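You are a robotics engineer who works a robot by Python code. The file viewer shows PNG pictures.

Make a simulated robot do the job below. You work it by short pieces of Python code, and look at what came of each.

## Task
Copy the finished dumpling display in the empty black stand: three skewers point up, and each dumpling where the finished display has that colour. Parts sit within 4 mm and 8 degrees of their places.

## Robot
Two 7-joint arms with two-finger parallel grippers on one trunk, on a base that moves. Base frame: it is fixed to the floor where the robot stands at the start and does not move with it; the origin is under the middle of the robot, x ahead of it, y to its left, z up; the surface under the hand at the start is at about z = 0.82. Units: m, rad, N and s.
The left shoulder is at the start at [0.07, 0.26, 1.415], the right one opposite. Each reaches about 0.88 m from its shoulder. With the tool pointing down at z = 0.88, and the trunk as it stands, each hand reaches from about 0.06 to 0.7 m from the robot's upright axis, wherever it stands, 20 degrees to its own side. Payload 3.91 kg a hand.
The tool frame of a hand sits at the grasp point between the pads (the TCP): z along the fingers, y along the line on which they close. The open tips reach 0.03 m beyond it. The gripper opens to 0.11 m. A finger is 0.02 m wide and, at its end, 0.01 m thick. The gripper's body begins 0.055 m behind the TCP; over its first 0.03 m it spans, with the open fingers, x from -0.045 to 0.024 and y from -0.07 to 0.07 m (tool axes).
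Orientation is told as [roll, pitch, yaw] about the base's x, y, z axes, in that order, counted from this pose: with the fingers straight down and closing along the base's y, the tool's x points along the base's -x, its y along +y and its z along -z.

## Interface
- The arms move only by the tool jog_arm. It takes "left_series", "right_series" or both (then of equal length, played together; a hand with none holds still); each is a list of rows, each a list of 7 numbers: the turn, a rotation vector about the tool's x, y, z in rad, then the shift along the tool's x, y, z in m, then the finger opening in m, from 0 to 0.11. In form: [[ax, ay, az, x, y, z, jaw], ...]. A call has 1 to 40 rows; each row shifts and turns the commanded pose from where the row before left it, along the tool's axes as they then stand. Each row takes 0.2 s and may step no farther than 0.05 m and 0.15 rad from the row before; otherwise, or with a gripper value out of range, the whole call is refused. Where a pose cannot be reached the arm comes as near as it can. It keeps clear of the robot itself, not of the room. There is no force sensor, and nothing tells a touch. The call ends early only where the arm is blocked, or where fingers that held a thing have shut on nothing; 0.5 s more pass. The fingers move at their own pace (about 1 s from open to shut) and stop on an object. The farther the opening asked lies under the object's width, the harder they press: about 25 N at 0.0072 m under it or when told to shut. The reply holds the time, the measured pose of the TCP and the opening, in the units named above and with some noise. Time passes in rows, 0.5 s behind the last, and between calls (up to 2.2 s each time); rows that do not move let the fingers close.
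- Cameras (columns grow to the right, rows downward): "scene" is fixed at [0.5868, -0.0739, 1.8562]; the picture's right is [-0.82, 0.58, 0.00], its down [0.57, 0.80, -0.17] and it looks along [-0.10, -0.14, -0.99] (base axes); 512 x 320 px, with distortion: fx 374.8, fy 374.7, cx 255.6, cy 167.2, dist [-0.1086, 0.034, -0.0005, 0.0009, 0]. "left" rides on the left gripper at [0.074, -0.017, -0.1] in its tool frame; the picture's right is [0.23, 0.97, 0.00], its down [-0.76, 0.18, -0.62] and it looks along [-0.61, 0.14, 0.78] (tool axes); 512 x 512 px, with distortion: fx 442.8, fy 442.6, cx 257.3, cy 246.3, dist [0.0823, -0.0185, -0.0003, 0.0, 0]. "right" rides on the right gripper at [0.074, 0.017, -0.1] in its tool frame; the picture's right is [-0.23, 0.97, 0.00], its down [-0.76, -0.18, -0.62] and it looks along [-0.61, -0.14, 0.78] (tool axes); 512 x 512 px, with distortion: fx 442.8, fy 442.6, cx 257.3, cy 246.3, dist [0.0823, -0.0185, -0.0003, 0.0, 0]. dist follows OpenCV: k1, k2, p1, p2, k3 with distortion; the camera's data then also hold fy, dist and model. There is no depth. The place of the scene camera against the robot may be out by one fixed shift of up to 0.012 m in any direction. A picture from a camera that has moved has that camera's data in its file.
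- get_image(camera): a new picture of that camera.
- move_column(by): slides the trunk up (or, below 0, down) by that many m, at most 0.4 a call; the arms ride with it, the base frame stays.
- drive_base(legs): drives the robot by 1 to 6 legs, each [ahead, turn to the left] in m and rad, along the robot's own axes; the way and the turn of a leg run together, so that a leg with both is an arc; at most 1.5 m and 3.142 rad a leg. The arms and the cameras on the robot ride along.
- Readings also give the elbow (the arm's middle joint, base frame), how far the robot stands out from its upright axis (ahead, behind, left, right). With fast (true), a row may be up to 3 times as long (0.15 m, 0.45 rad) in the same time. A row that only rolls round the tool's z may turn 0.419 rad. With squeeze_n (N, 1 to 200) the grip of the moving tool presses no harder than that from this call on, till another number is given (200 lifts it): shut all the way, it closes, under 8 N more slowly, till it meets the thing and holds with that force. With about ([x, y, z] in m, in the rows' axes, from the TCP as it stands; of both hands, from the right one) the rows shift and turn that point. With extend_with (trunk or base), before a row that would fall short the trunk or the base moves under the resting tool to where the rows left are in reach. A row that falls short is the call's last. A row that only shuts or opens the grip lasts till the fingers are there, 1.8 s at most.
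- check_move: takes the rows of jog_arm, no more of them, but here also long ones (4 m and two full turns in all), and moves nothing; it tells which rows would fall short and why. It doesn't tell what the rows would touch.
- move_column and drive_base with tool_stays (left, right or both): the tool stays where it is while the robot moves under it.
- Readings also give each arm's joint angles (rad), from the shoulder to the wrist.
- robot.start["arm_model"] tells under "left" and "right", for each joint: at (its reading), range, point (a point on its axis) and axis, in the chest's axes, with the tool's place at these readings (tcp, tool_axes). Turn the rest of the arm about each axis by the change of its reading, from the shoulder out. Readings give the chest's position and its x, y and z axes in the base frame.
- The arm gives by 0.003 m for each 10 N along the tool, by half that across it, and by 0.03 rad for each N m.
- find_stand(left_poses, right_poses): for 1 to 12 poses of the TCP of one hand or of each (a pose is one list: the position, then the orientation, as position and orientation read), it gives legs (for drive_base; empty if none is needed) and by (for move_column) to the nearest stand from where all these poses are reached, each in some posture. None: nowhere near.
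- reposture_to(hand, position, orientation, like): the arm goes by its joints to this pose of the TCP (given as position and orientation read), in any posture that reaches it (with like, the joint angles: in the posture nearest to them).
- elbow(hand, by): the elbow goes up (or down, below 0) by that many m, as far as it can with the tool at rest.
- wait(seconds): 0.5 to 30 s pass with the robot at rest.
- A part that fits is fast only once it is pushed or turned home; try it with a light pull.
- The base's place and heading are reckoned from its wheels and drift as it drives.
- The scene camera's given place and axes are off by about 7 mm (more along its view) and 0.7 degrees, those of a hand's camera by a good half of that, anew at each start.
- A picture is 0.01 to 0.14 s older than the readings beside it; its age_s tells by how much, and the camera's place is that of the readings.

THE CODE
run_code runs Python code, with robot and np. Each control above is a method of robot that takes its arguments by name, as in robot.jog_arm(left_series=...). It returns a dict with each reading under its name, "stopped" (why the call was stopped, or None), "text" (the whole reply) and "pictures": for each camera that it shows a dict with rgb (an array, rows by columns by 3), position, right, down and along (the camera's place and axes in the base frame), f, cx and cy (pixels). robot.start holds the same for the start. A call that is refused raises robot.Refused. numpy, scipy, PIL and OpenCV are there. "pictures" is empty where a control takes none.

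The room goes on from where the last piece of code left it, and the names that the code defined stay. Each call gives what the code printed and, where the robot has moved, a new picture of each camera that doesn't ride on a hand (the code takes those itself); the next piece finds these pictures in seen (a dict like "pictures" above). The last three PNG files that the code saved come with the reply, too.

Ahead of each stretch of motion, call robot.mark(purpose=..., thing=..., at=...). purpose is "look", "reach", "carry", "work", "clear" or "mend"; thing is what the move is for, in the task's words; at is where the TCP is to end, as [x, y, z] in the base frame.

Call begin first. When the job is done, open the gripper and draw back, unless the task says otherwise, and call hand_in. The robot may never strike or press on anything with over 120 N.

Request:
begin()

```text
The code runs in /workdir/runs/start0.
time: 0.0
left_position: [0.6501, 0.0444, 1.1151]
left_orientation: [0.001, 0.0, 0.0]
left_grip_width: 0.1099
left_joint angles: [0.897, -0.278, -0.244, 1.044, 0.061, -1.97, 0.311]
left_elbow: [0.3705, 0.1478, 1.2096]
right_position: [0.4696, -0.3811, 1.0889]
right_orientation: [0.001, 0.001, 0.001]
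right_grip_width: 0.11
right_joint angles: [1.449, 0.953, -1.609, 1.873, -1.459, -0.108, 2.487]
right_elbow: [0.3145, -0.5506, 1.3842]
trunk travel left (down, up): [-0.925, 0.015]
robot x, y, heading: [0.0016, -0.0019, 0.003]
stands out: [0.698, 0.284, 0.33, 0.621]
chest position: [-0.0002, 0.0001, 1.4148]
chest axes: [[1.0, 0.0, -0.0002], [0.0, 1.0, 0.0002], [0.0002, -0.0002, 1.0]]
at 0 s; pictures: scene
```

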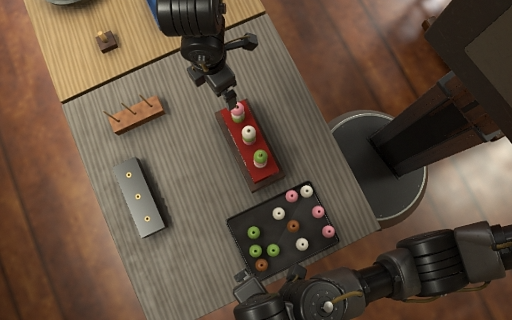

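```python
from PIL import Image
import cv2, json
print({k:v for k,v in robot.start.items() if k not in('pictures','text')})
P={}
for c in ['scene','left','right']:
    r=robot.get_image(camera=c)
    P[c]=r['pictures'][c]
    print({k:v for k,v in P[c].items() if k!='rgb'})
    im=Image.fromarray(P[c]['rgb']); s=3 if c=='scene' else 2
    im.resize((im.width*s,im.height*s),Image.LANCZOS).save(c+'.png')
```

```text
{'stopped': None, 'time': 0.0, 'left_position': [0.6501, 0.0444, 1.1151], 'left_orientation': [0.001, 0.0, 0.0], 'left_grip_width': 0.1099, 'left_joint angles': [0.897, -0.278, -0.244, 1.044, 0.061, -1.97, 0.311], 'left_elbow': [0.3705, 0.1478, 1.2096], 'right_position': [0.4696, -0.3811, 1.0889], 'right_orientation': [0.001, 0.001, 0.001], 'right_grip_width': 0.11, 'right_joint angles': [1.449, 0.953, -1.609, 1.873, -1.459, -0.108, 2.487], 'right_elbow': [0.3145, -0.5506, 1.3842], 'trunk travel left (down, up)': [-0.925, 0.015], 'robot x, y, heading': [0.0016, -0.0019, 0.003], 'stands out': [0.698, 0.284, 0.33, 0.621], 'chest position': [-0.0002, 0.0001, 1.4148], 'chest axes': [[1.0, 0.0, -0.0002], [0.0, 1.0, 0.0002], [0.0002, -0.0002, 1.0]], 'arm_model': {'left': {'at': [0.89692, -0.27803, -0.24504, 1.04318, 0.06161, -1.97083, 0.31049], 'range': [[-1.15192, 2.96706], [-0.40143, 2.56563], [-2.56563, 2.56563], [0.03491, 2.51327], [-1.46608, 1.46608], [-2.00713, 2.00713], [-3.00197, 3.00197]], 'point': [[0.0697, 0.1881, 0.0], [0.0697, 0.2605, 0.0], [0.155, 0.2293, -0.0681], [0.3713, 0.1493, -0.2021], [0.5815, 0.0668, -0.1404], [0.6495, 0.0449, -0.1102], [0.6495, 0.0449, -0.1652]], 'axis': [[0.0, -1.0, 0.0002], [0.6238, 0.0002, 0.7815], [-0.7515, 0.2746, 0.5998], [-0.3594, -0.9329, -0.0233], [-0.3708, 0.1199, 0.9209], [-0.3061, -0.952, 0.0007], [0.0, 0.0007, 1.0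]], 'slides': [False, False, False, False, False, False, False], 'tcp': [0.6495, 0.0448, -0.3002], 'tool_axes': [[-1.0, 0.0005, 0.0], [0.0005, 1.0, -0.0007], [0.0, -0.0007, -1.0]]}, 'right': {'at': [1.44827, 0.95208, -1.60884, 1.87274, -1.45997, -0.10856, 2.48692], 'range': [[-1.15192, 2.96706], [-0.40143, 2.56563], [-2.56563, 2.56563], [0.03491, 2.51327], [-1.46608, 1.46608], [-2.00713, 2.00713], [-3.00197, 3.00197]], 'point': [[0.0697, -0.1875, 0.0001], [0.0697, -0.2598, 0.0001], [0.1351, -0.3523, -0.0079], [0.3125, -0.5501, -0.0308], [0.4752, -0.3843, -0.0597], [0.4685, -0.3792, -0.1368], [0.4686, -0.3792, -0.1918]], 'axis': [[0.0, -1.0, 0.0002], [-0.122, -0.0002, -0.9925], [0.5756, -0.8147, -0.0706], [0.1526, 0.0222, 0.988], [0.7884, -0.6055, -0.1081], [0.6091, 0.7931, 0.0], [0.0002, -0.0001, -1.0]], 'slides': [False, False, False, False, False, False, False], 'tcp': [0.4686, -0.3792, -0.3268], 'tool_axes': [[-1.0, 0.0002, -0.0002], [0.0002, 1.0, -0.0001], [0.0002, -0.0001, -1.0]]}}}
{'position': array([ 0.5868, -0.0739,  1.8562]), 'right': array([-0.8163,  0.5776,  0.    ]), 'down': array([ 0.5692,  0.8045, -0.1694]), 'along': array([-0.0978, -0.1383, -0.9855]), 'f': 374.8, 'cx': 255.6, 'cy': 167.2, 'fy': 374.7, 'dist': array([-0.1086,  0.034 , -0.0005,  0.0009,  0.    ]), 'model': 'radial', 'age_s': 0.021}
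{'position': array([0.5772, 0.0267, 1.2148]), 'right': array([-2.266e-01,  9.740e-01,  8.000e-04]), 'down': array([0.7616, 0.1767, 0.6235]), 'along': array([ 0.6071,  0.1419, -0.7818]), 'f': 442.8, 'cx': 257.3, 'cy': 246.3, 'fy': 442.6, 'dist': array([ 0.0823, -0.0185, -0.0003,  0.    ,  0.    ]), 'model': 'radial', 'age_s': 0.038}
{'position': array([ 0.3953, -0.3606,  1.1891]), 'right': array([2.282e-01, 9.736e-01, 5.000e-04]), 'down': array([ 0.7613, -0.1787,  0.6233]), 'along': array([ 0.6071, -0.1419, -0.7819]), 'f': 442.8, 'cx': 257.3, 'cy': 246.3, 'fy': 442.6, 'dist': array([ 0.0823, -0.0185, -0.0003,  0.    ,  0.    ]), 'model': 'radial', 'age_s': 0.051}
at 0 s; pictures: scene.png, left.png, right.png
```

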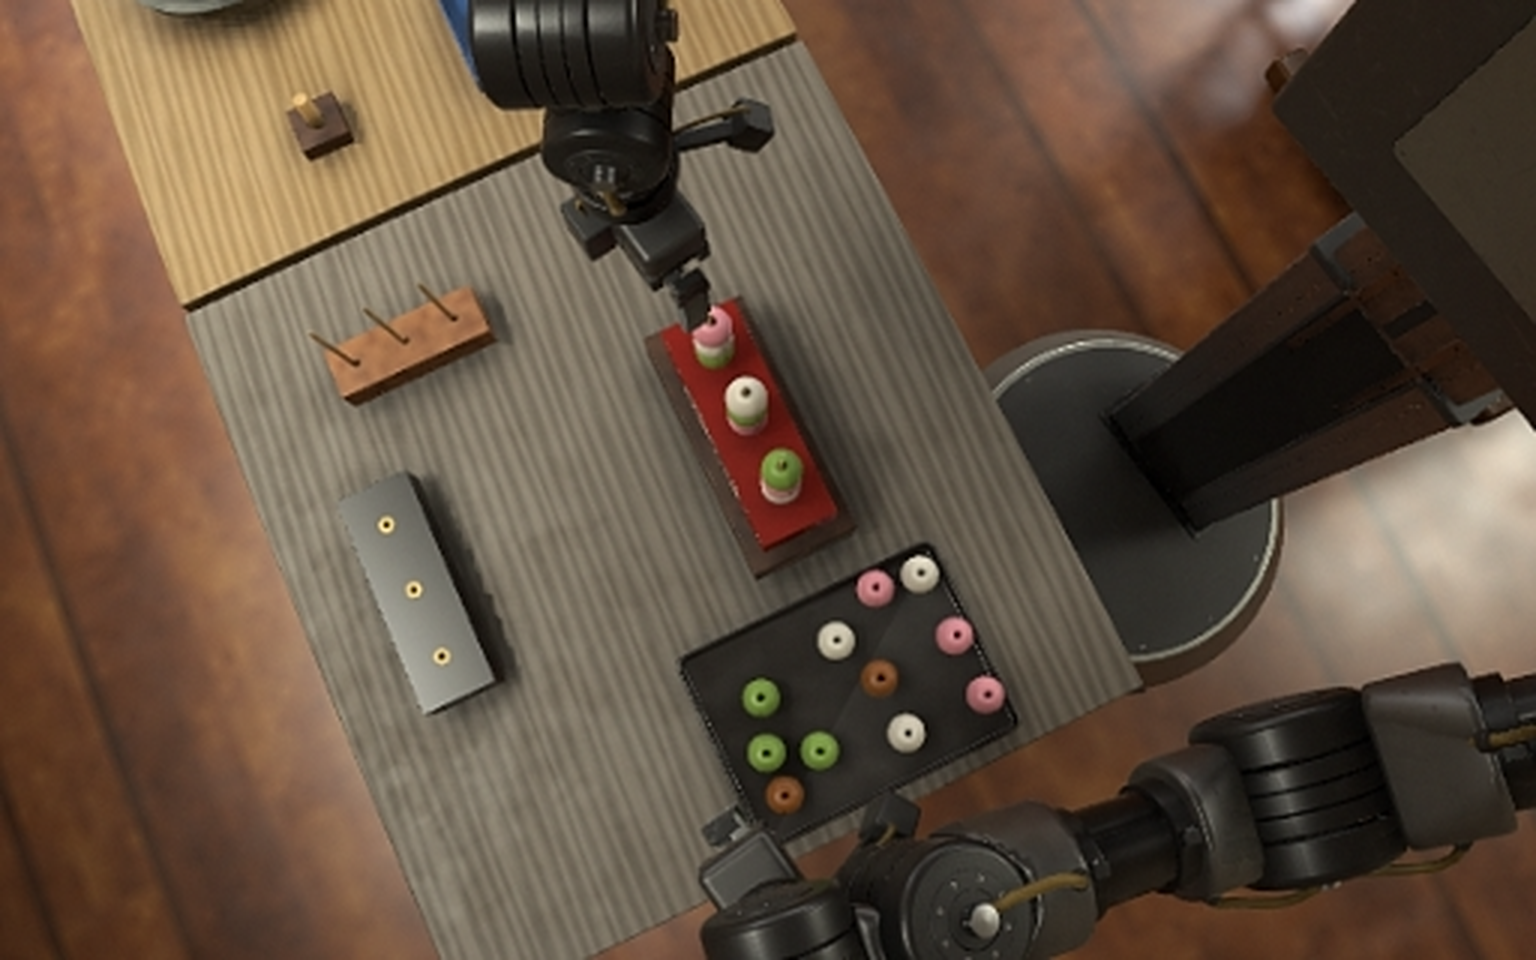

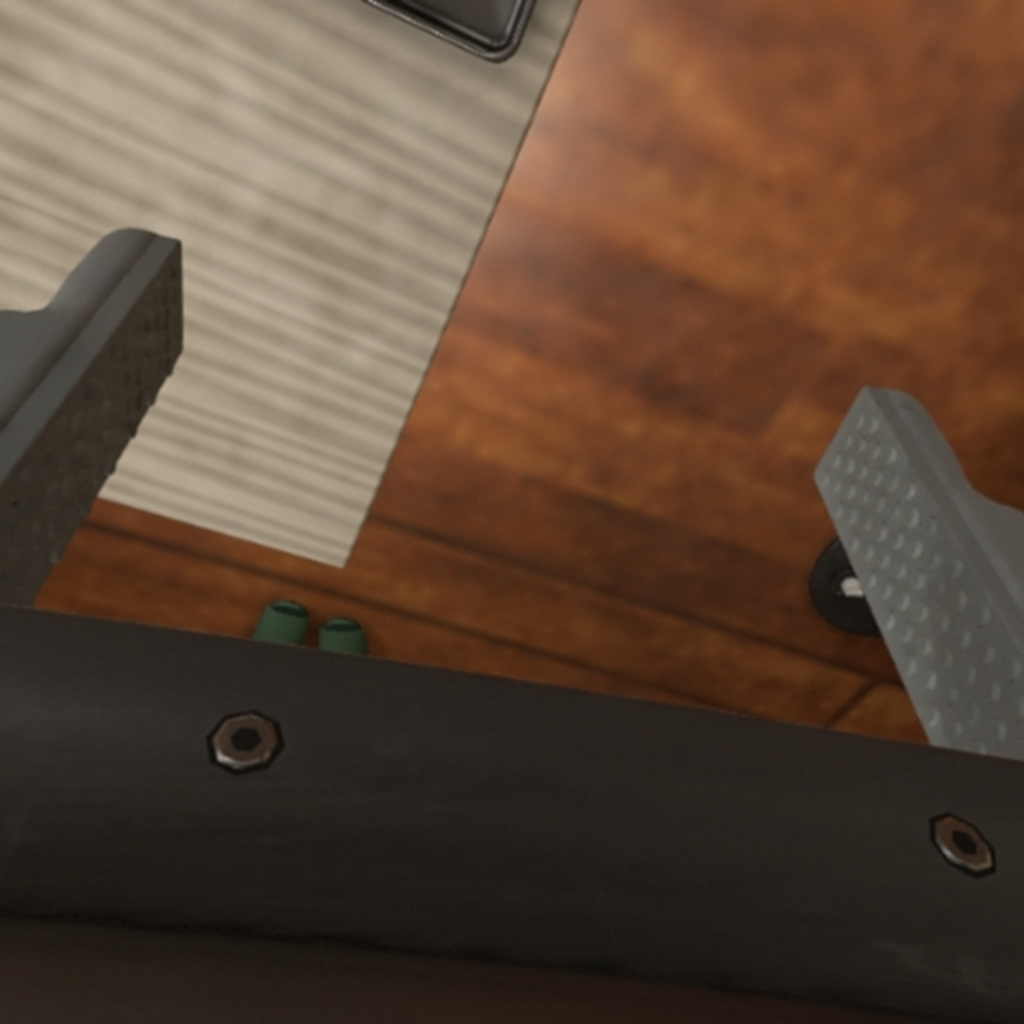

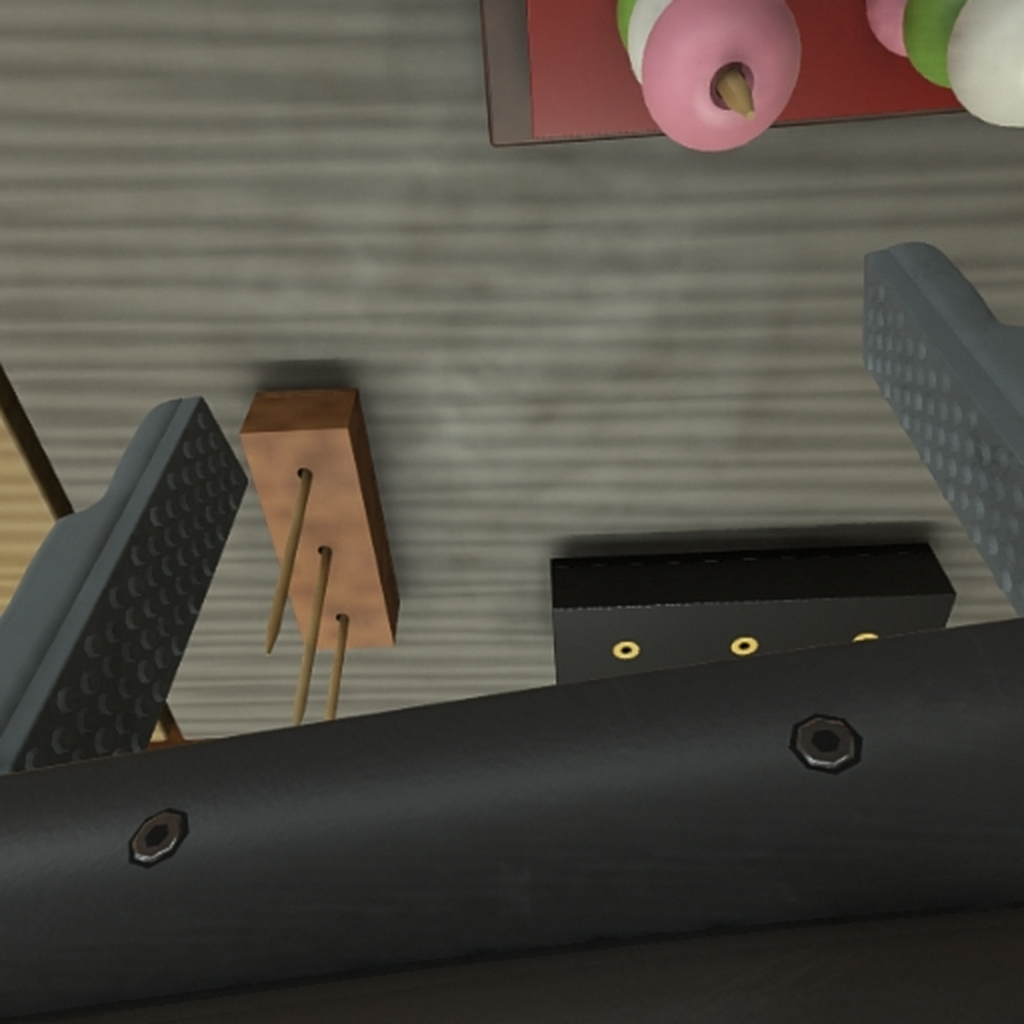

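```python
from scipy.spatial.transform import Rotation as Rot
from scipy.optimize import least_squares
np.set_printoptions(precision=4,suppress=True,linewidth=160)
def KD(p): return np.array([[p['f'],0,p['cx']],[0,p['fy'],p['cy']],[0,0,1.]]),np.array(p['dist'],float)
def RC(p):
    M=np.array([p['right'],p['down'],p['along']],float).T
    u,s,vt=np.linalg.svd(M); return u@vt
def ray(p,uv):
    K,D=KD(p)
    n=cv2.undistortPointsIter(np.array(uv,float).reshape(-1,1,2),K,D,None,None,(3,50,1e-9)).reshape(-1,2)
    d=(RC(p)@np.c_[n,np.ones(len(n))].T).T
    return d/np.linalg.norm(d,axis=1)[:,None]
def onz(p,uv,z):
    d=ray(p,uv);o=np.array(p['position'])
    return (o+d*((z-o[2])/d[:,2])[:,None]).squeeze()
def proj(p,X):
    K,D=KD(p);Xc=(np.array(X,float).reshape(-1,3)-p['position'])@RC(p)
    return cv2.projectPoints(Xc,np.zeros(3),np.zeros(3),K,D)[0].reshape(-1,2).squeeze()
def tri(obs):
    A=np.zeros((3,3));b=np.zeros(3);L=[]
    for p,uv in obs:
        d=ray(p,uv)[0];M=np.eye(3)-np.outer(d,d);A+=M;b+=M@p['position'];L.append((M,p['position']))
    X=np.linalg.solve(A,b)
    return X,[round(float(np.linalg.norm(M@(X-o)))*1000,2) for M,o in L]
def snap(c,n=4):
    rs=[robot.get_image(camera=c) for i in range(n)]
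    ps=[r['pictures'][c] for r in rs]
    p=dict(ps[-1]);p['rgb']=np.mean([q['rgb'].astype(float) for q in ps],0).round().astype(np.uint8)
    for k in('position','right','down','along'): p[k]=np.mean([q[k] for q in ps],0)
    p['r']={k:v for k,v in rs[-1].items() if k not in('pictures',)}
    return p
def crop(p,box,s,name,gamma=1,pts=None,grid=10):
    x0,y0,x1,y1=box
    im=p['rgb'][y0:y1,x0:x1]
    im=(255*(im/255.)**gamma).astype(np.uint8)
    im=cv2.resize(im,None,fx=s,fy=s,interpolation=cv2.INTER_CUBIC)
    for x in range((x0//grid+1)*grid,x1,grid):
        X=int((x-x0+.5)*s);cv2.line(im,(X,0),(X,8),(255,255,0),1);cv2.putText(im,str(x),(X-10,20),0,.35,(255,255,0),1)
    for y in range((y0//grid+1)*grid,y1,grid):
        Y=int((y-y0+.5)*s);cv2.line(im,(0,Y),(8,Y),(255,255,0),1);cv2.putText(im,str(y),(10,Y+4),0,.35,(255,255,0),1)
    if pts is not None:
        for u,v in np.array(pts).reshape(-1,2):
            cv2.drawMarker(im,(int((u-x0+.5)*s),int((v-y0+.5)*s)),(0,255,255),cv2.MARKER_CROSS,9,1)
    Image.fromarray(im).save(name)
S0=snap('scene',10);R0=snap('right',6);L0=snap('left',3)
print(S0['r'])
crop(S0,(205,90,295,200),9,'a.png')
crop(S0,(90,80,185,250),6,'b.png')
crop(R0,(100,170,500,380),3,'c.png',grid=20)
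```

```text
{'stopped': None, 'text': 'taken', 'taken': ''}
at 0 s; pictures: a.png, b.png, c.png
```

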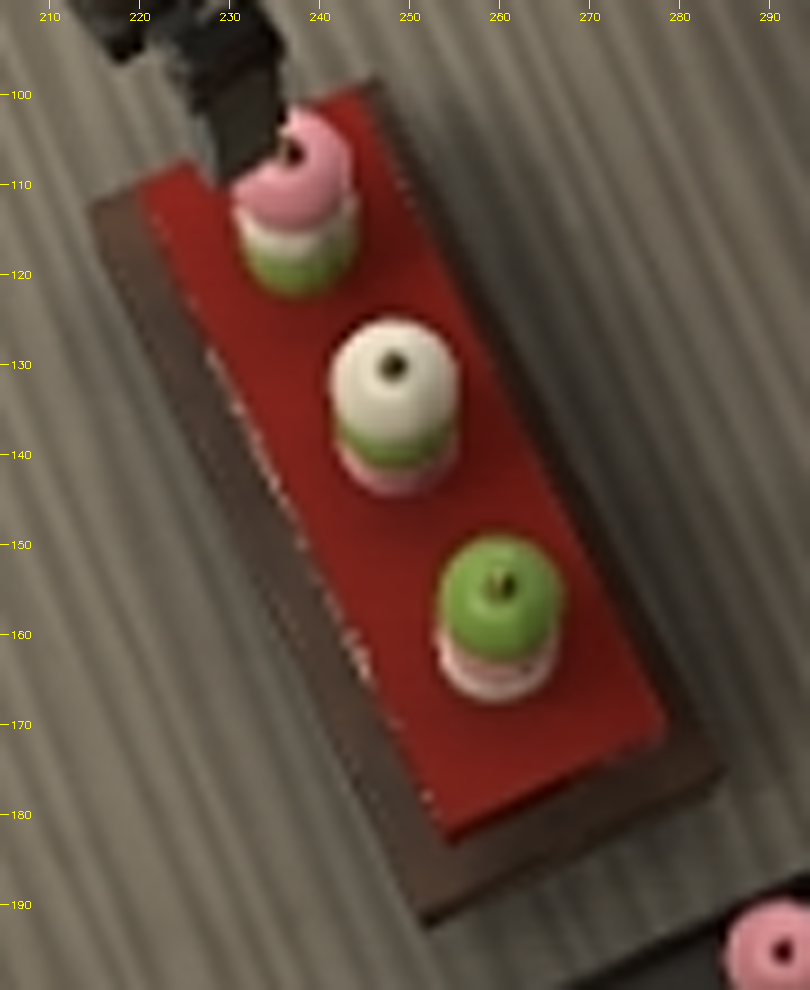

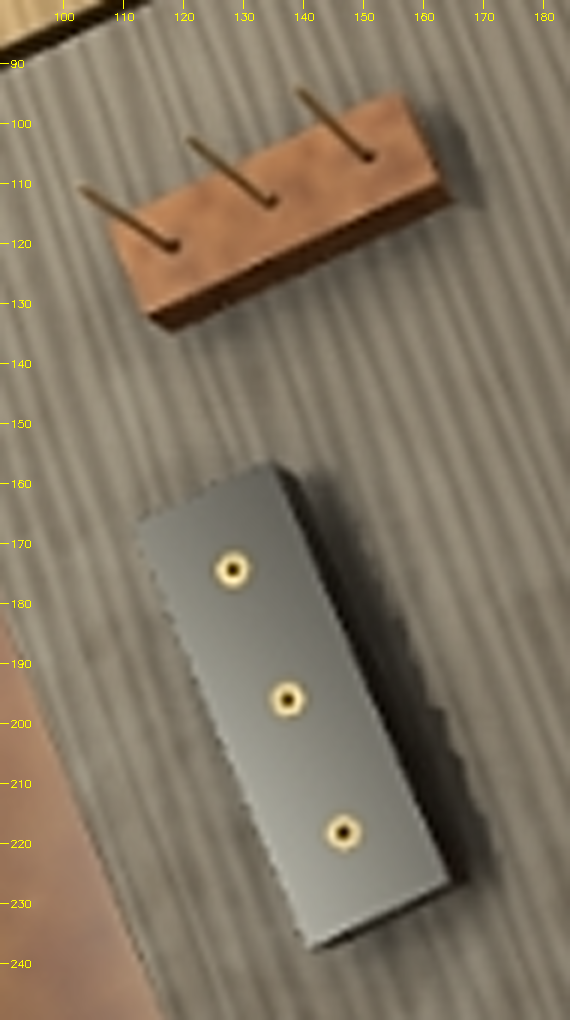

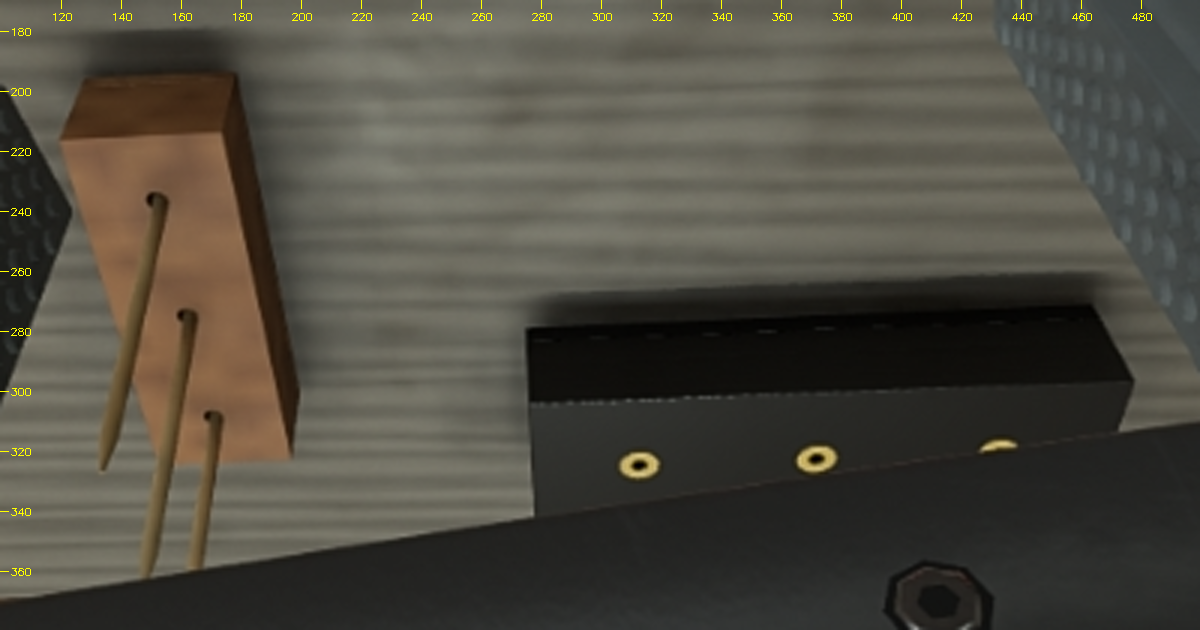

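```python
def cp(box,s,X,Y): return (box[0]+X/s-.5,box[1]+Y/s-.5)
b=(90,80);c=(100,170)
pairs={'h1':((233,569),(639,465)),'h2':((288,700),(816,459)),
'r1':((368,157),(156,200)),'r2':((271,202),(187,316)),'r3':((173,246),(213,416)),'tip1':((298,89),(103,471)),
'rc1':((401,91),(61,141)),'rc2':((443,178),(222,132)),'rc3':((144,314),(292,459)),'rb2':((455,203),(237,74)),
'sc1':((274,461),(530,404)),'sc2':((451,882),(1133,380))}
for k,(a,d) in pairs.items():
    print(k,*tri([(S0,cp(b,6,*a)),(R0,cp(c,3,*d))]))
print('dtip',*tri([(S0,cp((205,90),9,289,148)),(R0,(375.5,58))]))
crop(S0,(220,175,345,290),8,'a.png')
crop(R0,(230,0,512,100),4,'b.png')
```

```text
h1 [ 0.7813 -0.3927  0.8554] [6.48, 6.48]
h2 [ 0.7918 -0.3279  0.8562] [6.06, 6.06]
r1 [ 0.6275 -0.5264  0.8462] [6.13, 6.13]
r2 [ 0.6773 -0.5347  0.8467] [6.13, 6.13]
r3 [ 0.7273 -0.5438  0.8462] [6.48, 6.48]
tip1 [ 0.6322 -0.5202  0.9576] [5.46, 5.46]
rc1 [ 0.5973 -0.5447  0.8483] [5.61, 5.61]
rc2 [ 0.6032 -0.4937  0.8532] [6.01, 6.01]
rc3 [ 0.7554 -0.5223  0.8479] [6.88, 6.88]
rb2 [ 0.6056 -0.4952  0.816 ] [6.2, 6.2]
sc1 [ 0.7396 -0.425   0.8553] [5.58, 5.58]
sc2 [ 0.7745 -0.2185  0.856 ] [5.54, 5.54]
dtip [ 0.454  -0.3326  1.0212] [3.34, 3.34]
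at 0 s; pictures: a.png, b.png
```

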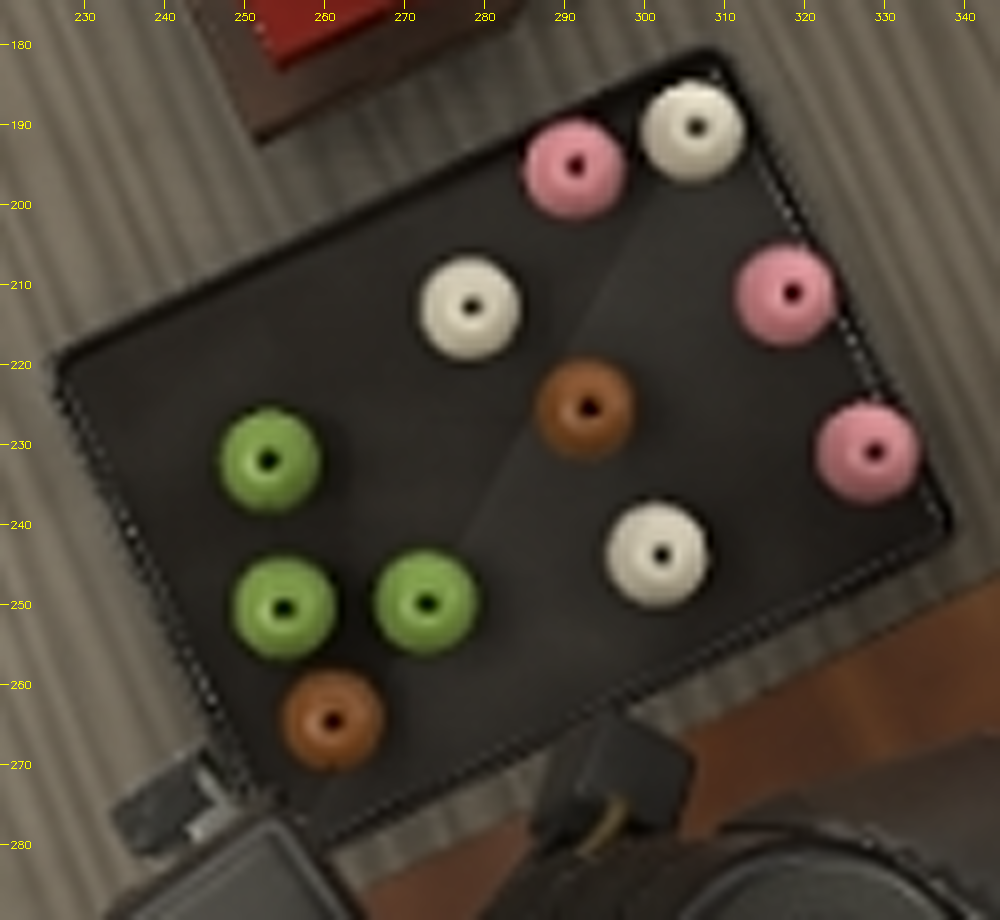

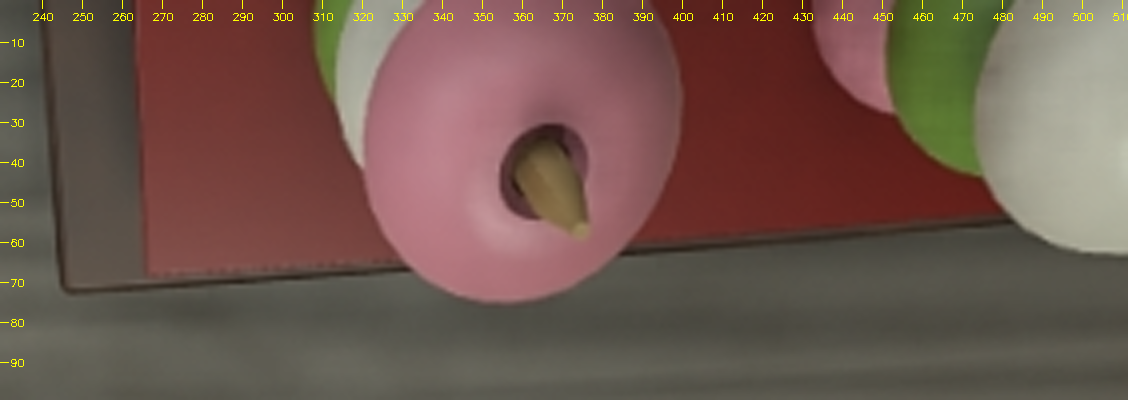

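```python
for n,uv,z in [('tab near-left',(380,229),.82),('tab near-right',(267,14),.82),('tab far-right',(62,103),.82),('tab far',(146,319),.82),
 ('base',(426,175),.25),('base',(365,113),.25),('base',(382,220),.25),('base',(333,130),.25),('col',(369,138),.25),('col',(398,177),.25),
 ('tray',(226,219),.83),('tray',(309,180),.83),('tray',(339,241),.83),('tray',(256,282),.83),('stamp',(107,42),.84),
 ('dA',(237,106),1.0),('dB',(248,130),1.0),('dC',(260,154.5),1.0)]:
    print(n,onz(S0,uv,z))
print(onz(L0,(172,283),.82),onz(L0,(252,30),.83))
dump={'W1':(696,127),'P1':(576,166),'W2':(472,306),'P2':(792,293),'B1':(589,407),'P3':(875,452),'G1':(268,460),'W3':(661,554),'G2':(284,608),'G3':(427,603),'B2':(333,720)}
dump_uv={k:cp((220,175),8,*v) for k,v in dump.items()}
for k,v in dump_uv.items(): print(k,onz(S0,v,.855))
AM=robot.start['arm_model']
def fk(h,q,full=False):
    m=AM[h];T=np.eye(4);pts=[]
    for i in range(7):
        a=np.array(m['axis'][i]);a/=np.linalg.norm(a);p=np.array(m['point'][i])
        pts.append(T[:3,:3]@p+T[:3,3])
        Ri=Rot.from_rotvec(a*(q[i]-m['at'][i])).as_matrix();Ti=np.eye(4);Ti[:3,:3]=Ri;Ti[:3,3]=p-Ri@p;T=T@Ti
    pos=T[:3,:3]@np.array(m['tcp'])+T[:3,3];R=T[:3,:3]@np.array(m['tool_axes']).T
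    return (pos,R,np.array(pts)) if full else (pos,R)
Rd=np.diag([-1.,1,-1])
def R_of(o): return Rot.from_euler('xyz',o).as_matrix()@Rd
def o_of(R): return Rot.from_matrix(R@Rd).as_euler('xyz')
def Rtilt(head,tilt,flip=True):
    # fingers lean toward heading 'head' by 'tilt' (deg); flip: camera on the upper side
    return (Rot.from_euler('z',head,degrees=True)*Rot.from_euler('y',-tilt,degrees=True)*Rot.from_euler('z',180 if flip else 0,degrees=True)).as_matrix()@Rd
def ik(h,pos,R,q0,chest=(0,0,1.415),w=1e-3):
    lo,hi=np.array(AM[h]['range']).T
    def f(q):
        p,Rq=fk(h,q);return np.r_[p+chest-pos,.2*Rot.from_matrix(Rq@R.T).as_rotvec(),w*(q-q0)]
    s=least_squares(f,np.clip(q0,lo+1e-3,hi-1e-3),bounds=(lo,hi))
    return s.x,np.linalg.norm(s.fun[:6]),fk(h,s.x,True)[2]+chest
qR=np.array(robot.start['right_joint angles']);qL=np.array(robot.start['left_joint angles'])
for ch in [(0,0,1.415),(0,0,1.3),(0,0,1.25),(.1,0,1.415)]:
  print(ch)
  for n,p,hd in [('r1',(.63,-.52,.92),0),('r3',(.73,-.54,.92),0),('h1',(.77,-.39,.89),9),('h3',(.79,-.26,.89),9),('W1',(.37,-.09,.86),0),('G2',(.6,-.02,.86),0)]:
    q0=qR.copy();q0[6]-=np.pi
    q,e,pts=ik('right',np.array(p),Rtilt(hd,33),q0,np.array(ch));print(n,q,round(e,4),pts[3])
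```

```text
tab near-left [0.3034 0.1211 0.82  ]
tab near-right [ 0.1794 -0.5894  0.82  ]
tab far-right [ 0.8441 -0.7124  0.82  ]
tab far [ 0.9645 -0.0512  0.82  ]
base [-0.1676  0.1648  0.25  ]
base [-0.1183 -0.2169  0.25  ]
base [0.1168 0.2031 0.25  ]
base [ 0.0495 -0.2376  0.25  ]
col [-0.0608 -0.1154  0.25  ]
col [-0.0579  0.0977  0.25  ]
tray [ 0.6334 -0.1476  0.83  ]
tray [ 0.3851 -0.1032  0.83  ]
tray [0.4177 0.0785 0.83  ]
tray [0.6635 0.0362 0.83  ]
stamp [ 0.6305 -0.7871  0.84  ]
dA [ 0.4523 -0.3411  1.    ]
dB [ 0.465  -0.2772  1.    ]
dC [ 0.4761 -0.2127  1.    ]
[0.9629 0.0102 0.82  ] [0.6642 0.043  0.83  ]
W1 [ 0.4123 -0.0838  0.855 ]
P1 [ 0.453  -0.0965  0.855 ]
W2 [ 0.5087 -0.0788  0.855 ]
P2 [ 0.4192 -0.0204  0.855 ]
B1 [ 0.4966 -0.0293  0.855 ]
P3 [0.4281 0.038  0.855 ]
G1 [ 0.5934 -0.0766  0.855 ]
W3 [0.5056 0.0235 0.855 ]
G2 [ 0.6169 -0.0342  0.855 ]
G3 [ 0.5777 -0.0083  0.855 ]
B2 [0.6248 0.0046 0.855 ]
(0, 0, 1.415)
r1 [ 1.0898  0.8841 -1.7904  1.0532 -0.3416 -0.1015 -1.3876] 0.0 [ 0.3001 -0.5333  1.2874]
r3 [ 1.092   0.4531 -2.4795  0.1825 -0.0031  0.4566 -0.7839] 0.0152 [ 0.3679 -0.4083  1.2329]
h1 [ 1.0834  0.2437 -2.5653  0.1819 -0.0205  0.3781 -0.7521] 0.023 [ 0.3857 -0.3347  1.2183]
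h3 [ 1.1022  0.0532 -2.5656  0.1836 -0.1506  0.2938 -0.7052] 0.0262 [ 0.396  -0.263   1.2209]
W1 [ 0.8624  0.2478 -1.9503  1.7737 -0.9354 -1.3509 -0.2735] 0.0 [ 0.3463 -0.3247  1.1632]
G2 [ 1.0577 -0.0346 -1.9486  0.9567 -0.6143 -0.6965 -0.7221] 0.0 [ 0.3928 -0.2179  1.2201]
(0, 0, 1.3)
r1 [ 1.2873  1.048  -1.6999  1.3439 -0.6127 -0.2043 -1.351 ] 0.0 [ 0.2756 -0.5723  1.2361]
r3 [ 1.3635  0.7009 -1.9072  0.6666 -0.5565  0.1893 -1.3876] 0.0 [ 0.3692 -0.4815  1.2268]
h1 [ 1.3313  0.4655 -1.9371  0.6327 -0.5275  0.1417 -1.3517] 0.0 [ 0.4083 -0.4038  1.2062]
h3 [ 1.3398  0.2347 -1.964   0.574  -0.577   0.0494 -1.2093] 0.0 [ 0.4318 -0.3199  1.2029]
W1 [ 1.4148 -0.3044 -2.492   2.1269 -1.4661 -0.9112  1.149 ] 0.0001 [ 0.417  -0.1284  1.2206]
G2 [ 1.2245  0.0577 -1.7647  1.298  -1.006  -0.8073 -0.4806] 0.0 [ 0.4248 -0.2512  1.1658]
(0, 0, 1.25)
r1 [ 1.3738  1.09   -1.6538  1.4175 -0.7454 -0.2173 -1.3229] 0.0 [ 0.2678 -0.581   1.2081]
r3 [ 1.4576  0.765  -1.8547  0.7877 -0.6721  0.1262 -1.4106] 0.0 [ 0.3605 -0.5004  1.2085]
h1 [ 1.4169  0.5412 -1.8628  0.7865 -0.6398  0.062  -1.3677] 0.0 [ 0.404  -0.4293  1.1894]
h3 [ 1.4231  0.3127 -1.872   0.7416 -0.6858 -0.0401 -1.2189] 0.0 [ 0.4336 -0.348   1.1868]
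W1 [ 1.5693 -0.375  -2.4665  2.2796 -1.4661 -0.8183  1.2892] 0.0001 [ 0.4147 -0.1031  1.2254]
G2 [ 1.3048  0.0658 -1.7115  1.3918 -1.1754 -0.7852 -0.3473] 0.0 [ 0.4349 -0.254   1.1462]
(0.1, 0, 1.415)
r1 [ 1.0009  1.1223 -1.7907  1.4604 -0.2361 -0.2985 -1.4027] 0.0 [ 0.3272 -0.5877  1.3063]
r3 [ 1.0844  0.8867 -1.7902  0.9919 -0.3346 -0.0424 -1.4097] 0.0 [ 0.3988 -0.534   1.2865]
h1 [ 1.0939  0.6432 -1.8467  0.9724 -0.3288 -0.1345 -1.3941] 0.0 [ 0.4508 -0.4629  1.2605]
h3 [ 1.132   0.4213 -1.8904  0.9666 -0.3972 -0.2856 -1.2337] 0.0 [ 0.4892 -0.3877  1.2546]
W1 [ 0.5777  0.2994 -1.8132  1.9074 -0.9958 -1.6529 -0.3444] 0.0 [ 0.3659 -0.3427  1.1008]
G2 [ 1.008   0.0515 -1.9439  1.3406 -0.753  -0.9936 -0.5017] 0.0 [ 0.4847 -0.2504  1.2032]
at 0 s; pictures: none, as the robot has not moved
```

```python
ps=[robot.get_image(camera='right')['pictures']['right'] for i in range(6)]
for p in ps: print(p['position'],p['along'],p['right'])
print(np.std([p['rgb'].astype(float) for p in ps],0).mean())
# nominal mount
def mount(h):
    s=1 if h=='right' else -1
    R=R_of(robot.start[h+'_orientation']);p=R0 if h=='right' else L0
    return R.T@RC(p),R.T@(p['position']-robot.start[h+'_position'])
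print(mount('right'),mount('left'))
Rt=R_of(robot.start['right_orientation']);pt=np.array(robot.start['right_position'])
F=np.array([[sx*.01,sy*.055,z] for sx in(-1,1) for sy in(-1,1) for z in(.03,0)])
uv=proj(R0,pt+F@Rt.T)
crop(R0,(0,170,150,400),4,'a.png',gamma=.6,pts=uv);crop(R0,(400,100,512,320),4,'b.png',gamma=.6,pts=uv)
ch=np.array([0,0,1.25])
for n,p in [('r1',(.63,-.52,.91)),('r3',(.73,-.54,.91)),('h1',(.775,-.39,.91)),('h3',(.797,-.26,.91)),('h3up',(.797,-.26,1.0))]:
    q,e,pts=ik('right',np.array(p),Rtilt(-9.5,25,False),qR,ch);print(n,q,round(e,4),pts[3])
```

```text
[ 0.3953 -0.3606  1.1891] [ 0.6071 -0.1419 -0.7819] [0.2282 0.9736 0.0005]
[ 0.3953 -0.3606  1.1891] [ 0.6071 -0.1419 -0.7819] [0.2282 0.9736 0.0005]
[ 0.3953 -0.3606  1.1891] [ 0.6071 -0.1419 -0.7819] [0.2282 0.9736 0.0005]
[ 0.3953 -0.3606  1.1891] [ 0.6071 -0.1419 -0.7819] [0.2282 0.9736 0.0005]
[ 0.3953 -0.3606  1.1891] [ 0.6071 -0.1419 -0.7819] [0.2282 0.9736 0.0005]
[ 0.3953 -0.3606  1.1891] [ 0.6071 -0.1419 -0.7819] [0.2282 0.9736 0.0005]
3.788193128395262
(array([[-0.2292, -0.7604, -0.6076],
       [ 0.9734, -0.1789, -0.1433],
       [ 0.0003, -0.6243,  0.7812]]), array([ 0.0744,  0.0207, -0.1001])) (array([[ 0.2266, -0.7616, -0.6071],
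       [ 0.974 ,  0.1773,  0.1411],
       [ 0.0002, -0.6233,  0.782 ]]), array([ 0.0729, -0.0176, -0.0997]))
r1 [ 1.4158  0.9899 -1.6738  1.3051 -0.931  -0.2169  2.006 ] 0.0 [ 0.2999 -0.5592  1.2111]
r3 [ 1.4946  0.5946 -2.0852  0.5559 -0.7524  0.2944  1.9566] 0.0 [ 0.3962 -0.4494  1.21  ]
h1 [ 1.4946  0.3448 -2.0541  0.5338 -0.8308  0.1808  2.1264] 0.0 [ 0.433  -0.3618  1.2081]
h3 [ 1.304   0.1073 -0.7549  0.2243 -0.8033 -0.7565  1.232 ] 0.0001 [ 0.4408 -0.2792  1.1723]
h3up [ 1.6526  0.1012 -2.1732  0.5072 -0.9663  0.2744  2.3361] 0.0001 [ 0.449  -0.2725  1.2637]
at 0 s; pictures: a.png, b.png
```

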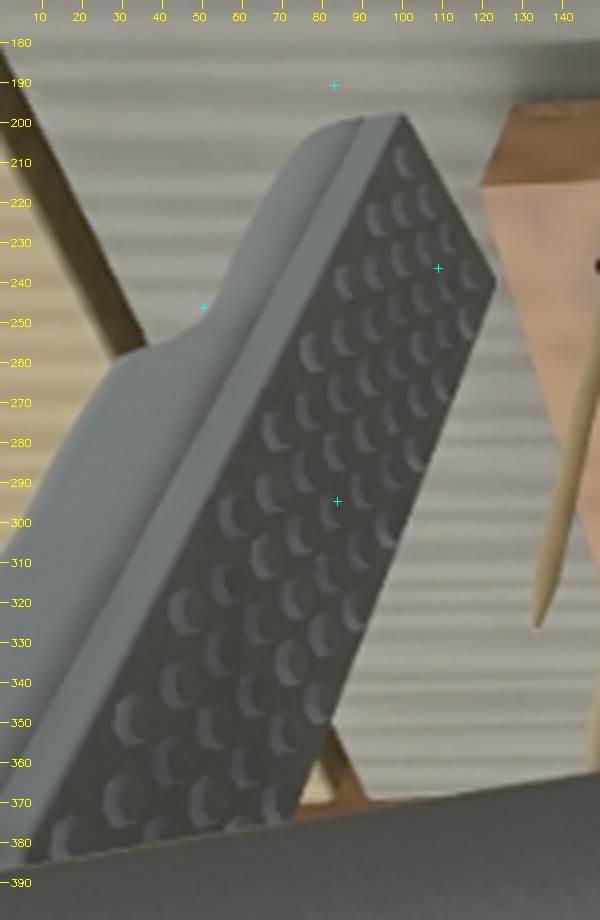

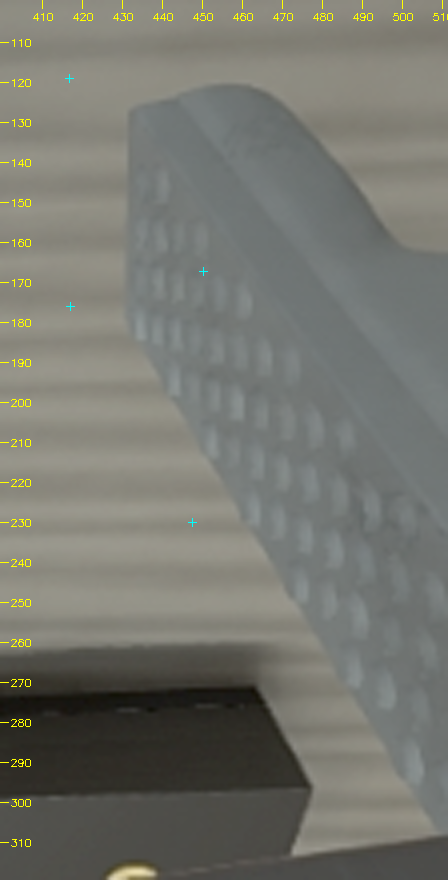

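```python
print(robot.check_move(right_series=[[0,0,0,0,0,-.001,.11]]))
for i in range(3):
    r=robot.wait(seconds=.5)
    p=robot.get_image(camera='right')['pictures']['right'];pl=robot.get_image(camera='left')['pictures']['left']
    print(r['time'],r['right_position'],r['right_orientation'],r['right_joint angles'],fk('right',r['right_joint angles'])[0],r['chest position'],r['robot x, y, heading'],p['position'],p['along'],'|',r['left_position'],pl['position'])
```

```text
{'stopped': None, 'text': 'every row is in reach', 'every row is in reach': '', 'pictures': {}}
0.5 [0.4697, -0.381, 1.089] [0.001, 0.001, 0.001] [1.449, 0.951, -1.609, 1.873, -1.459, -0.108, 2.487] [ 0.469  -0.3784 -0.3266] [-0.0002, 0.0001, 1.4148] [0.0016, -0.0019, 0.003] [ 0.3954 -0.3605  1.1892] [ 0.6073 -0.1417 -0.7817] | [0.6501, 0.0445, 1.115] [0.5773 0.0267 1.2147]
1.0 [0.4696, -0.381, 1.089] [0.001, 0.001, 0.001] [1.449, 0.953, -1.609, 1.873, -1.459, -0.108, 2.487] [ 0.4687 -0.3793 -0.3265] [-0.0002, 0.0001, 1.4148] [0.0016, -0.0019, 0.003] [ 0.3954 -0.3606  1.1891] [ 0.6071 -0.1419 -0.7819] | [0.6501, 0.0444, 1.1151] [0.5773 0.0267 1.2148]
1.5 [0.4696, -0.381, 1.089] [0.001, 0.001, 0.001] [1.449, 0.953, -1.609, 1.873, -1.459, -0.108, 2.487] [ 0.4687 -0.3793 -0.3265] [-0.0002, 0.0001, 1.4148] [0.0016, -0.0019, 0.003] [ 0.3953 -0.3606  1.1891] [ 0.6071 -0.1419 -0.7819] | [0.6501, 0.0444, 1.1151] [0.5772 0.0267 1.2148]
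at 2 s; pictures: scene
```

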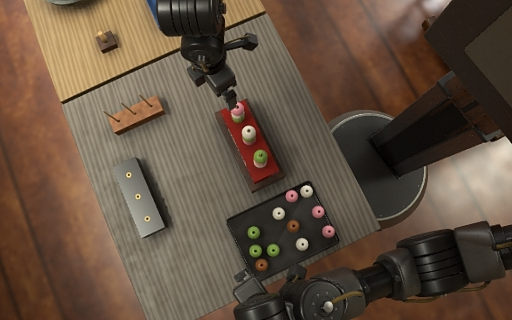

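```python
MG={h:mount(h) for h in('left','right')}
def camT(h,d):  # camera in tool frame with correction d
    R=MG[h][0]@Rot.from_rotvec(d[:3]).as_matrix();t=MG[h][1]+d[3:6]
    p=dict(R0 if h=='right' else L0);p.update(position=t,right=R[:,0],down=R[:,1],along=R[:,2]);return p
fuv=np.array([(100.3,197.8),(123.5,240),(431.7,127),(430.5,181.5)])
def f(x):
    w,z,y=x[6:9]
    X=[[w,-y,z],[-w,-y,z],[w,y,z],[-w,y,z]]
    return np.r_[(proj(camT('right',x),X)-fuv).ravel()/.7,x[:3]/.005,x[3:6]/.003,(w-.01)/.002,(z-.03)/.001,(y-.055)/.0005]
s=least_squares(f,np.r_[np.zeros(6),.01,.03,.055]);print(s.x,s.fun,MG['right'][1]+s.x[3:6])
DC={'right':s.x[:6].copy(),'left':np.zeros(6)}
last={k:v for k,v in r.items() if k!='pictures'}
def pose(h): return np.array(last[h+'_position']),R_of(last[h+'_orientation'])
from scipy.spatial.transform import Slerp
from scipy.ndimage import gaussian_filter1d
JAW={'left':.11,'right':.11}
def plan(h,wps,v=.04,w=.13,n=None,rnd=.012,ease=True):
    # wps: list of (pos,R,jaw); smooth path -> rows
    p0,Ra=pose(h);Ps=[p0]+[np.array(x[0],float) for x in wps];Rs=[Ra]+[x[1] for x in wps];Js=[JAW[h]]+[x[2] for x in wps]
    RR=Rot.from_matrix(Rs)
    seg=[max(np.linalg.norm(Ps[i+1]-Ps[i])/v,(RR[i].inv()*RR[i+1]).magnitude()/w,1e-3) for i in range(len(wps))]
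    T=np.r_[0,np.cumsum(seg)];tt=np.linspace(0,T[-1],801)
    PP=np.array([np.interp(tt,T,np.array(Ps)[:,k]) for k in range(3)]).T
    if len(wps)>1 and rnd>0:
        sg=min(rnd/v/(tt[1]),150)
        E=np.r_[2*PP[0]-PP[:0:-1],PP,2*PP[-1]-PP[-2::-1]];PP=gaussian_filter1d(E,sg,axis=0)[800:1601]
    if n is None: n=int(np.ceil(T[-1]+(2 if ease else 0)))
    st=np.ones(n)
    if ease and n>=4: st[[0,-1]]=.33;st[[1,-2]]=.7
    elif ease and n==3: st[[0,-1]]=.5
    ts=np.minimum(np.cumsum(st)/st.sum()*T[-1],T[-1]);sl=Slerp(T,RR);rows=[];pp,Rp=p0,Ra
    for t in ts:
        p=np.array([np.interp(t,tt,PP[:,k]) for k in range(3)]);R=sl(t).as_matrix()
        rows.append([*Rot.from_matrix(Rp.T@R).as_rotvec(),*(Rp.T@(p-pp)),float(np.interp(t,T,Js))]);pp,Rp=p,R
    return [[float(x) for x in r] for r in rows]
def upd(r,show='right'):
    global last
    last={k:v for k,v in r.items() if k!='pictures'}
    if r['stopped']: print('STOPPED',r['stopped'],r['text'])
    for h in ([show] if show in('left','right') else ['left','right']):
        print(h,'t',r['time'],r[h+'_position'],r[h+'_orientation'],'jaw',r[h+'_grip_width'],'q',r[h+'_joint angles'],'elb',r[h+'_elbow'],'chest',r['chest position'][2])
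    return r
def go(wps,h='right',sq=None,**k):
    rows=plan(h,wps,**k);kw={h+'_series':rows}
    if sq: kw['squeeze_n']=sq
    r=robot.jog_arm(**kw);JAW[h]=rows[-1][6];return upd(r,h)
# left parking pose
def lookpose(h,c,t,roll):
    a=np.array(t)-c;a/=np.linalg.norm(a);dn=np.array([0,0,1.])-a*a[2];dn/=np.linalg.norm(dn)
    Rc=np.array([np.cross(dn,a),dn,a]).T@Rot.from_euler('z',roll,degrees=True).as_matrix()
    R=Rc@MG[h][0].T;return np.array(c)-R@MG[h][1],R
for cx in (.66,.72):
  for roll in(-60,-45,-30,-15,0,15,30,45):
    p,R=lookpose('left',np.array([cx,.29,1.08]),[.66,-.3,.90],roll)
    q,e,pts=ik('left',p,R,qL,np.array([0,0,1.24]));print(cx,roll,p,o_of(R),round(np.degrees(Rot.from_matrix(R@Rd).magnitude())),q,round(e,4),pts[3],pts[5])
```

```text
[ 0.0004 -0.0023 -0.0014  0.0031 -0.0039  0.0001  0.0096  0.03    0.0549] [-0.2684 -0.5866  0.1859  0.6691 -0.1788  0.5285  0.1804 -0.6542  0.0838 -0.4659 -0.286   1.032  -1.3018  0.023  -0.2061 -0.0077 -0.1583] [ 0.0775  0.0168 -0.1   ]
0.66 -60 [0.6573 0.1714 1.0414] [-0.967  -0.3842 -0.9407] 85 [ 1.4177  0.0396  0.8144  0.0349 -0.0004 -2.0071 -1.0285] 0.0226 [0.4458 0.2981 1.2036] [0.7509 0.2956 1.1426]
0.66 -45 [0.658  0.1716 1.0408] [-0.7286 -0.5135 -1.1215] 88 [ 1.4617  0.0028  0.5886  0.0349  0.3095 -2.0071 -1.5525] 0.0089 [0.4486 0.2788 1.2246] [0.7504 0.2879 1.1614]
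0.66 -30 [0.6588 0.1717 1.0404] [-0.4505 -0.5969 -1.3458] 93 [ 1.4929 -0.0614  0.3108  0.0349  0.9395 -2.0071 -2.3483] 0.0089 [0.4491 0.2467 1.2402] [0.7267 0.2826 1.179 ]
0.66 -15 [0.6597 0.1717 1.0402] [-0.1463 -0.6219 -1.5976] 99 [ 1.3809  0.0798  1.0343  0.0349 -1.3673 -2.0071 -0.3965] 0.009 [0.4411 0.3173 1.1849] [0.6991 0.2792 1.1902]
0.66 0 [0.6606 0.1717 1.0402] [ 0.1545 -0.5839 -1.8459] 107 [ 1.0317 -0.2749  0.5462  1.1525 -0.0008 -2.0071 -1.8662] 0.0524 [0.3997 0.1733 1.0737] [0.6782 0.2665 1.1763]
0.66 15 [0.6615 0.1717 1.0405] [ 0.4249 -0.4897 -2.0617] 116 [ 0.933  -0.3436  0.5459  1.4175 -0.0008 -2.0071 -2.0841] 0.0331 [0.3762 0.1482 1.0461] [0.6308 0.2691 1.1779]
0.66 30 [0.6623 0.1715 1.041 ] [ 0.6547 -0.3526 -2.233 ] 125 [ 0.903  -0.398   0.6066  1.5544 -0.0021 -2.0071 -2.3303] 0.012 [0.3649 0.1301 1.0399] [0.6018 0.2784 1.1765]
0.66 45 [0.6629 0.1713 1.0417] [ 0.8486 -0.1857 -2.3617] 135 [ 0.9908  0.4411 -0.3947  1.4649 -1.4661 -0.393  -0.2215] 0.0 [0.376  0.4112 1.0737] [0.5791 0.289  1.1651]
0.72 -60 [0.7053 0.1722 1.0416] [-0.9679 -0.3853 -1.0417] 90 [ 1.4397  0.0338  0.7697  0.0455  0.     -2.0071 -1.0885] 0.0526 [0.4469 0.2949 1.2129] [0.7535 0.2936 1.1603]
0.72 -45 [0.706  0.1723 1.041 ] [-0.7294 -0.5148 -1.2225] 93 [ 1.4267 -0.0046  0.6772  0.1415 -0.0003 -2.0071 -1.3199] 0.034 [0.4478 0.2782 1.2097] [0.7569 0.2848 1.1752]
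0.72 -30 [0.7068 0.1724 1.0406] [-0.4509 -0.5983 -1.4469] 98 [ 1.4246 -0.0204  0.619   0.1826 -0.0015 -1.9542 -1.5322] 0.0142 [0.4481 0.2708 1.21  ] [0.7581 0.2792 1.1856]
0.72 -15 [0.7077 0.1723 1.0404] [-0.1462 -0.6233 -1.699 ] 105 [ 1.3498 -0.052   0.7612  0.3669 -0.4441 -1.982  -1.3461] 0.0 [0.4445 0.2622 1.179 ] [0.7492 0.2776 1.193 ]
0.72 0 [0.7087 0.1722 1.0404] [ 0.155  -0.5853 -1.9475] 113 [ 1.3187 -0.0624  0.9794  0.43   -1.0442 -2.0071 -1.0472] 0.0 [0.4413 0.2627 1.1623] [0.7195 0.2794 1.1969]
0.72 15 [0.7095 0.172  1.0407] [ 0.4256 -0.491  -2.1634] 121 [ 1.1041 -0.2469  0.6048  1.067  -0.0116 -2.0071 -2.1555] 0.0047 [0.4128 0.1851 1.0959] [0.6924 0.2824 1.1916]
0.72 30 [0.7103 0.1718 1.0412] [ 0.6557 -0.3537 -2.3347] 131 [ 1.1546 -0.3393  1.0503  1.1505 -0.7873 -2.0071 -1.8685] 0.0 [0.4106 0.1599 1.1064] [0.6627 0.2896 1.1825]
0.72 45 [0.7109 0.1716 1.0418] [ 0.8497 -0.1867 -2.4633] 140 [ 1.1189  0.3498 -0.3669  1.0495 -1.4661 -0.3637 -0.5663] 0.0 [0.4057 0.3796 1.1093] [0.6394 0.2973 1.1651]
at 2 s; pictures: none, as the robot has not moved
```

```python
def track(h,rows,chest):
    p,R=pose(h);q=np.array(last[h+'_joint angles']);out=[]
    for r in rows:
        p=p+R@np.array(r[3:6]);R=R@Rot.from_rotvec(r[:3]).as_matrix()
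        q,e,pts=ik(h,p,R,q,np.array(chest));out.append((p,q,e,pts))
    return out
for c in ([.70,.29,1.08],[.68,.30,1.08]):
  for roll in(-100,-90,-75):
    p,R=lookpose('left',np.array(c),[.70,-.3,.90],roll)
    rows=plan('left',[(p+[0,0,.17],R,.11)])
    o=track('left',rows,[0,0,1.415])
    print(c,roll,p,len(rows),o[-1][1],round(max(x[2] for x in o),4),o[-1][3][3],o[-1][3][5],robot.check_move(left_series=rows)['text'])
```

```text
[0.7, 0.29, 1.08] -100 [0.6964 0.1707 1.0436] 14 [ 1.3391  0.0846  1.2248  0.0349  0.0003 -2.0071 -0.3212] 0.0657 [0.4367 0.3216 1.3393] [0.7378 0.3289 1.2613] left hand would fall short: row 8, 9, 10, 11, 12, 13, 14 (row 8: the arm would meet the robot's body; short by 0.011 m and 0.087 rad; no clear posture reaches the last pose from here; it does with the base 0.2 m ahead and 0.0 to the left; with extend_with the robot looks for a place from which the rows are in reach)
[0.7, 0.29, 1.08] -90 [0.6965 0.1709 1.043 ] 14 [ 1.3643  0.0757  1.1073  0.0349  0.0002 -2.0071 -0.5092] 0.0623 [0.4398 0.3168 1.3518] [0.7423 0.3223 1.2792] left hand would fall short: row 8, 9, 10, 11, 12, 13, 14 (row 8: the arm would meet the robot's body; short by 0.007 m and 0.07 rad; no clear posture reaches the last pose from here; it does with the base 0.2 m ahead and 0.0 to the left; with extend_with the robot looks for a place from which the rows are in reach)
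[0.7, 0.29, 1.08] -75 [0.6968 0.1712 1.0421] 14 [ 1.3991  0.0613  0.947   0.0349  0.0003 -2.0071 -0.7786] 0.0517 [0.4434 0.3088 1.3687] [0.7478 0.3114 1.304 ] left hand would fall short: row 9, 10, 11, 12, 13, 14 (row 9: the arm would meet the robot's body; short by 0.014 m and 0.122 rad; no clear posture reaches the last pose from here; it does with the base 0.2 m ahead and 0.0 to the left; with extend_with the robot looks for a place from which the rows are in reach)
[0.68, 0.3, 1.08] -100 [0.6804 0.1805 1.0442] 14 [ 1.3299  0.0985  1.2367  0.0349  0.0002 -2.0071 -0.3234] 0.0566 [0.4351 0.3269 1.3358] [0.7354 0.3384 1.2553] left hand would fall short: row 8, 9, 10, 11, 12, 13, 14 (row 8: the arm would meet the robot's body; short by 0.005 m and 0.035 rad; no clear posture reaches the last pose from here; it does with the base 0.1 m ahead and 0.0 to the left and the trunk moved by -0.15; with extend_with the robot looks for a place from which the rows are in reach)
[0.68, 0.3, 1.08] -90 [0.6805 0.1807 1.0436] 14 [ 1.3552  0.0899  1.12    0.0349  0.0002 -2.0071 -0.5088] 0.0529 [0.4383 0.3223 1.3482] [0.7401 0.3321 1.2732] left hand would fall short: row 9, 10, 11, 12, 13, 14 (row 9: the arm would meet the robot's body; short by 0.014 m and 0.122 rad; no clear posture reaches the last pose from here; it does with the base 0.1 m ahead and 0.0 to the left and the trunk moved by -0.15; with extend_with the robot looks for a place from which the rows are in reach)
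[0.68, 0.3, 1.08] -75 [0.6807 0.1809 1.0427] 14 [ 1.3902  0.0761  0.9604  0.0349  0.0002 -2.0071 -0.7746] 0.0409 [0.4422 0.3147 1.3652] [0.7459 0.3217 1.298 ] left hand would fall short: row 9, 10, 11, 12, 13, 14 (row 9: the arm would meet the robot's body; short by 0.013 m and 0.122 rad; no clear posture reaches the last pose from here; it does with the base 0.1 m ahead and 0.0 to the left; with extend_with the robot looks for a place from which the rows are in reach)
at 2 s; pictures: scene
```

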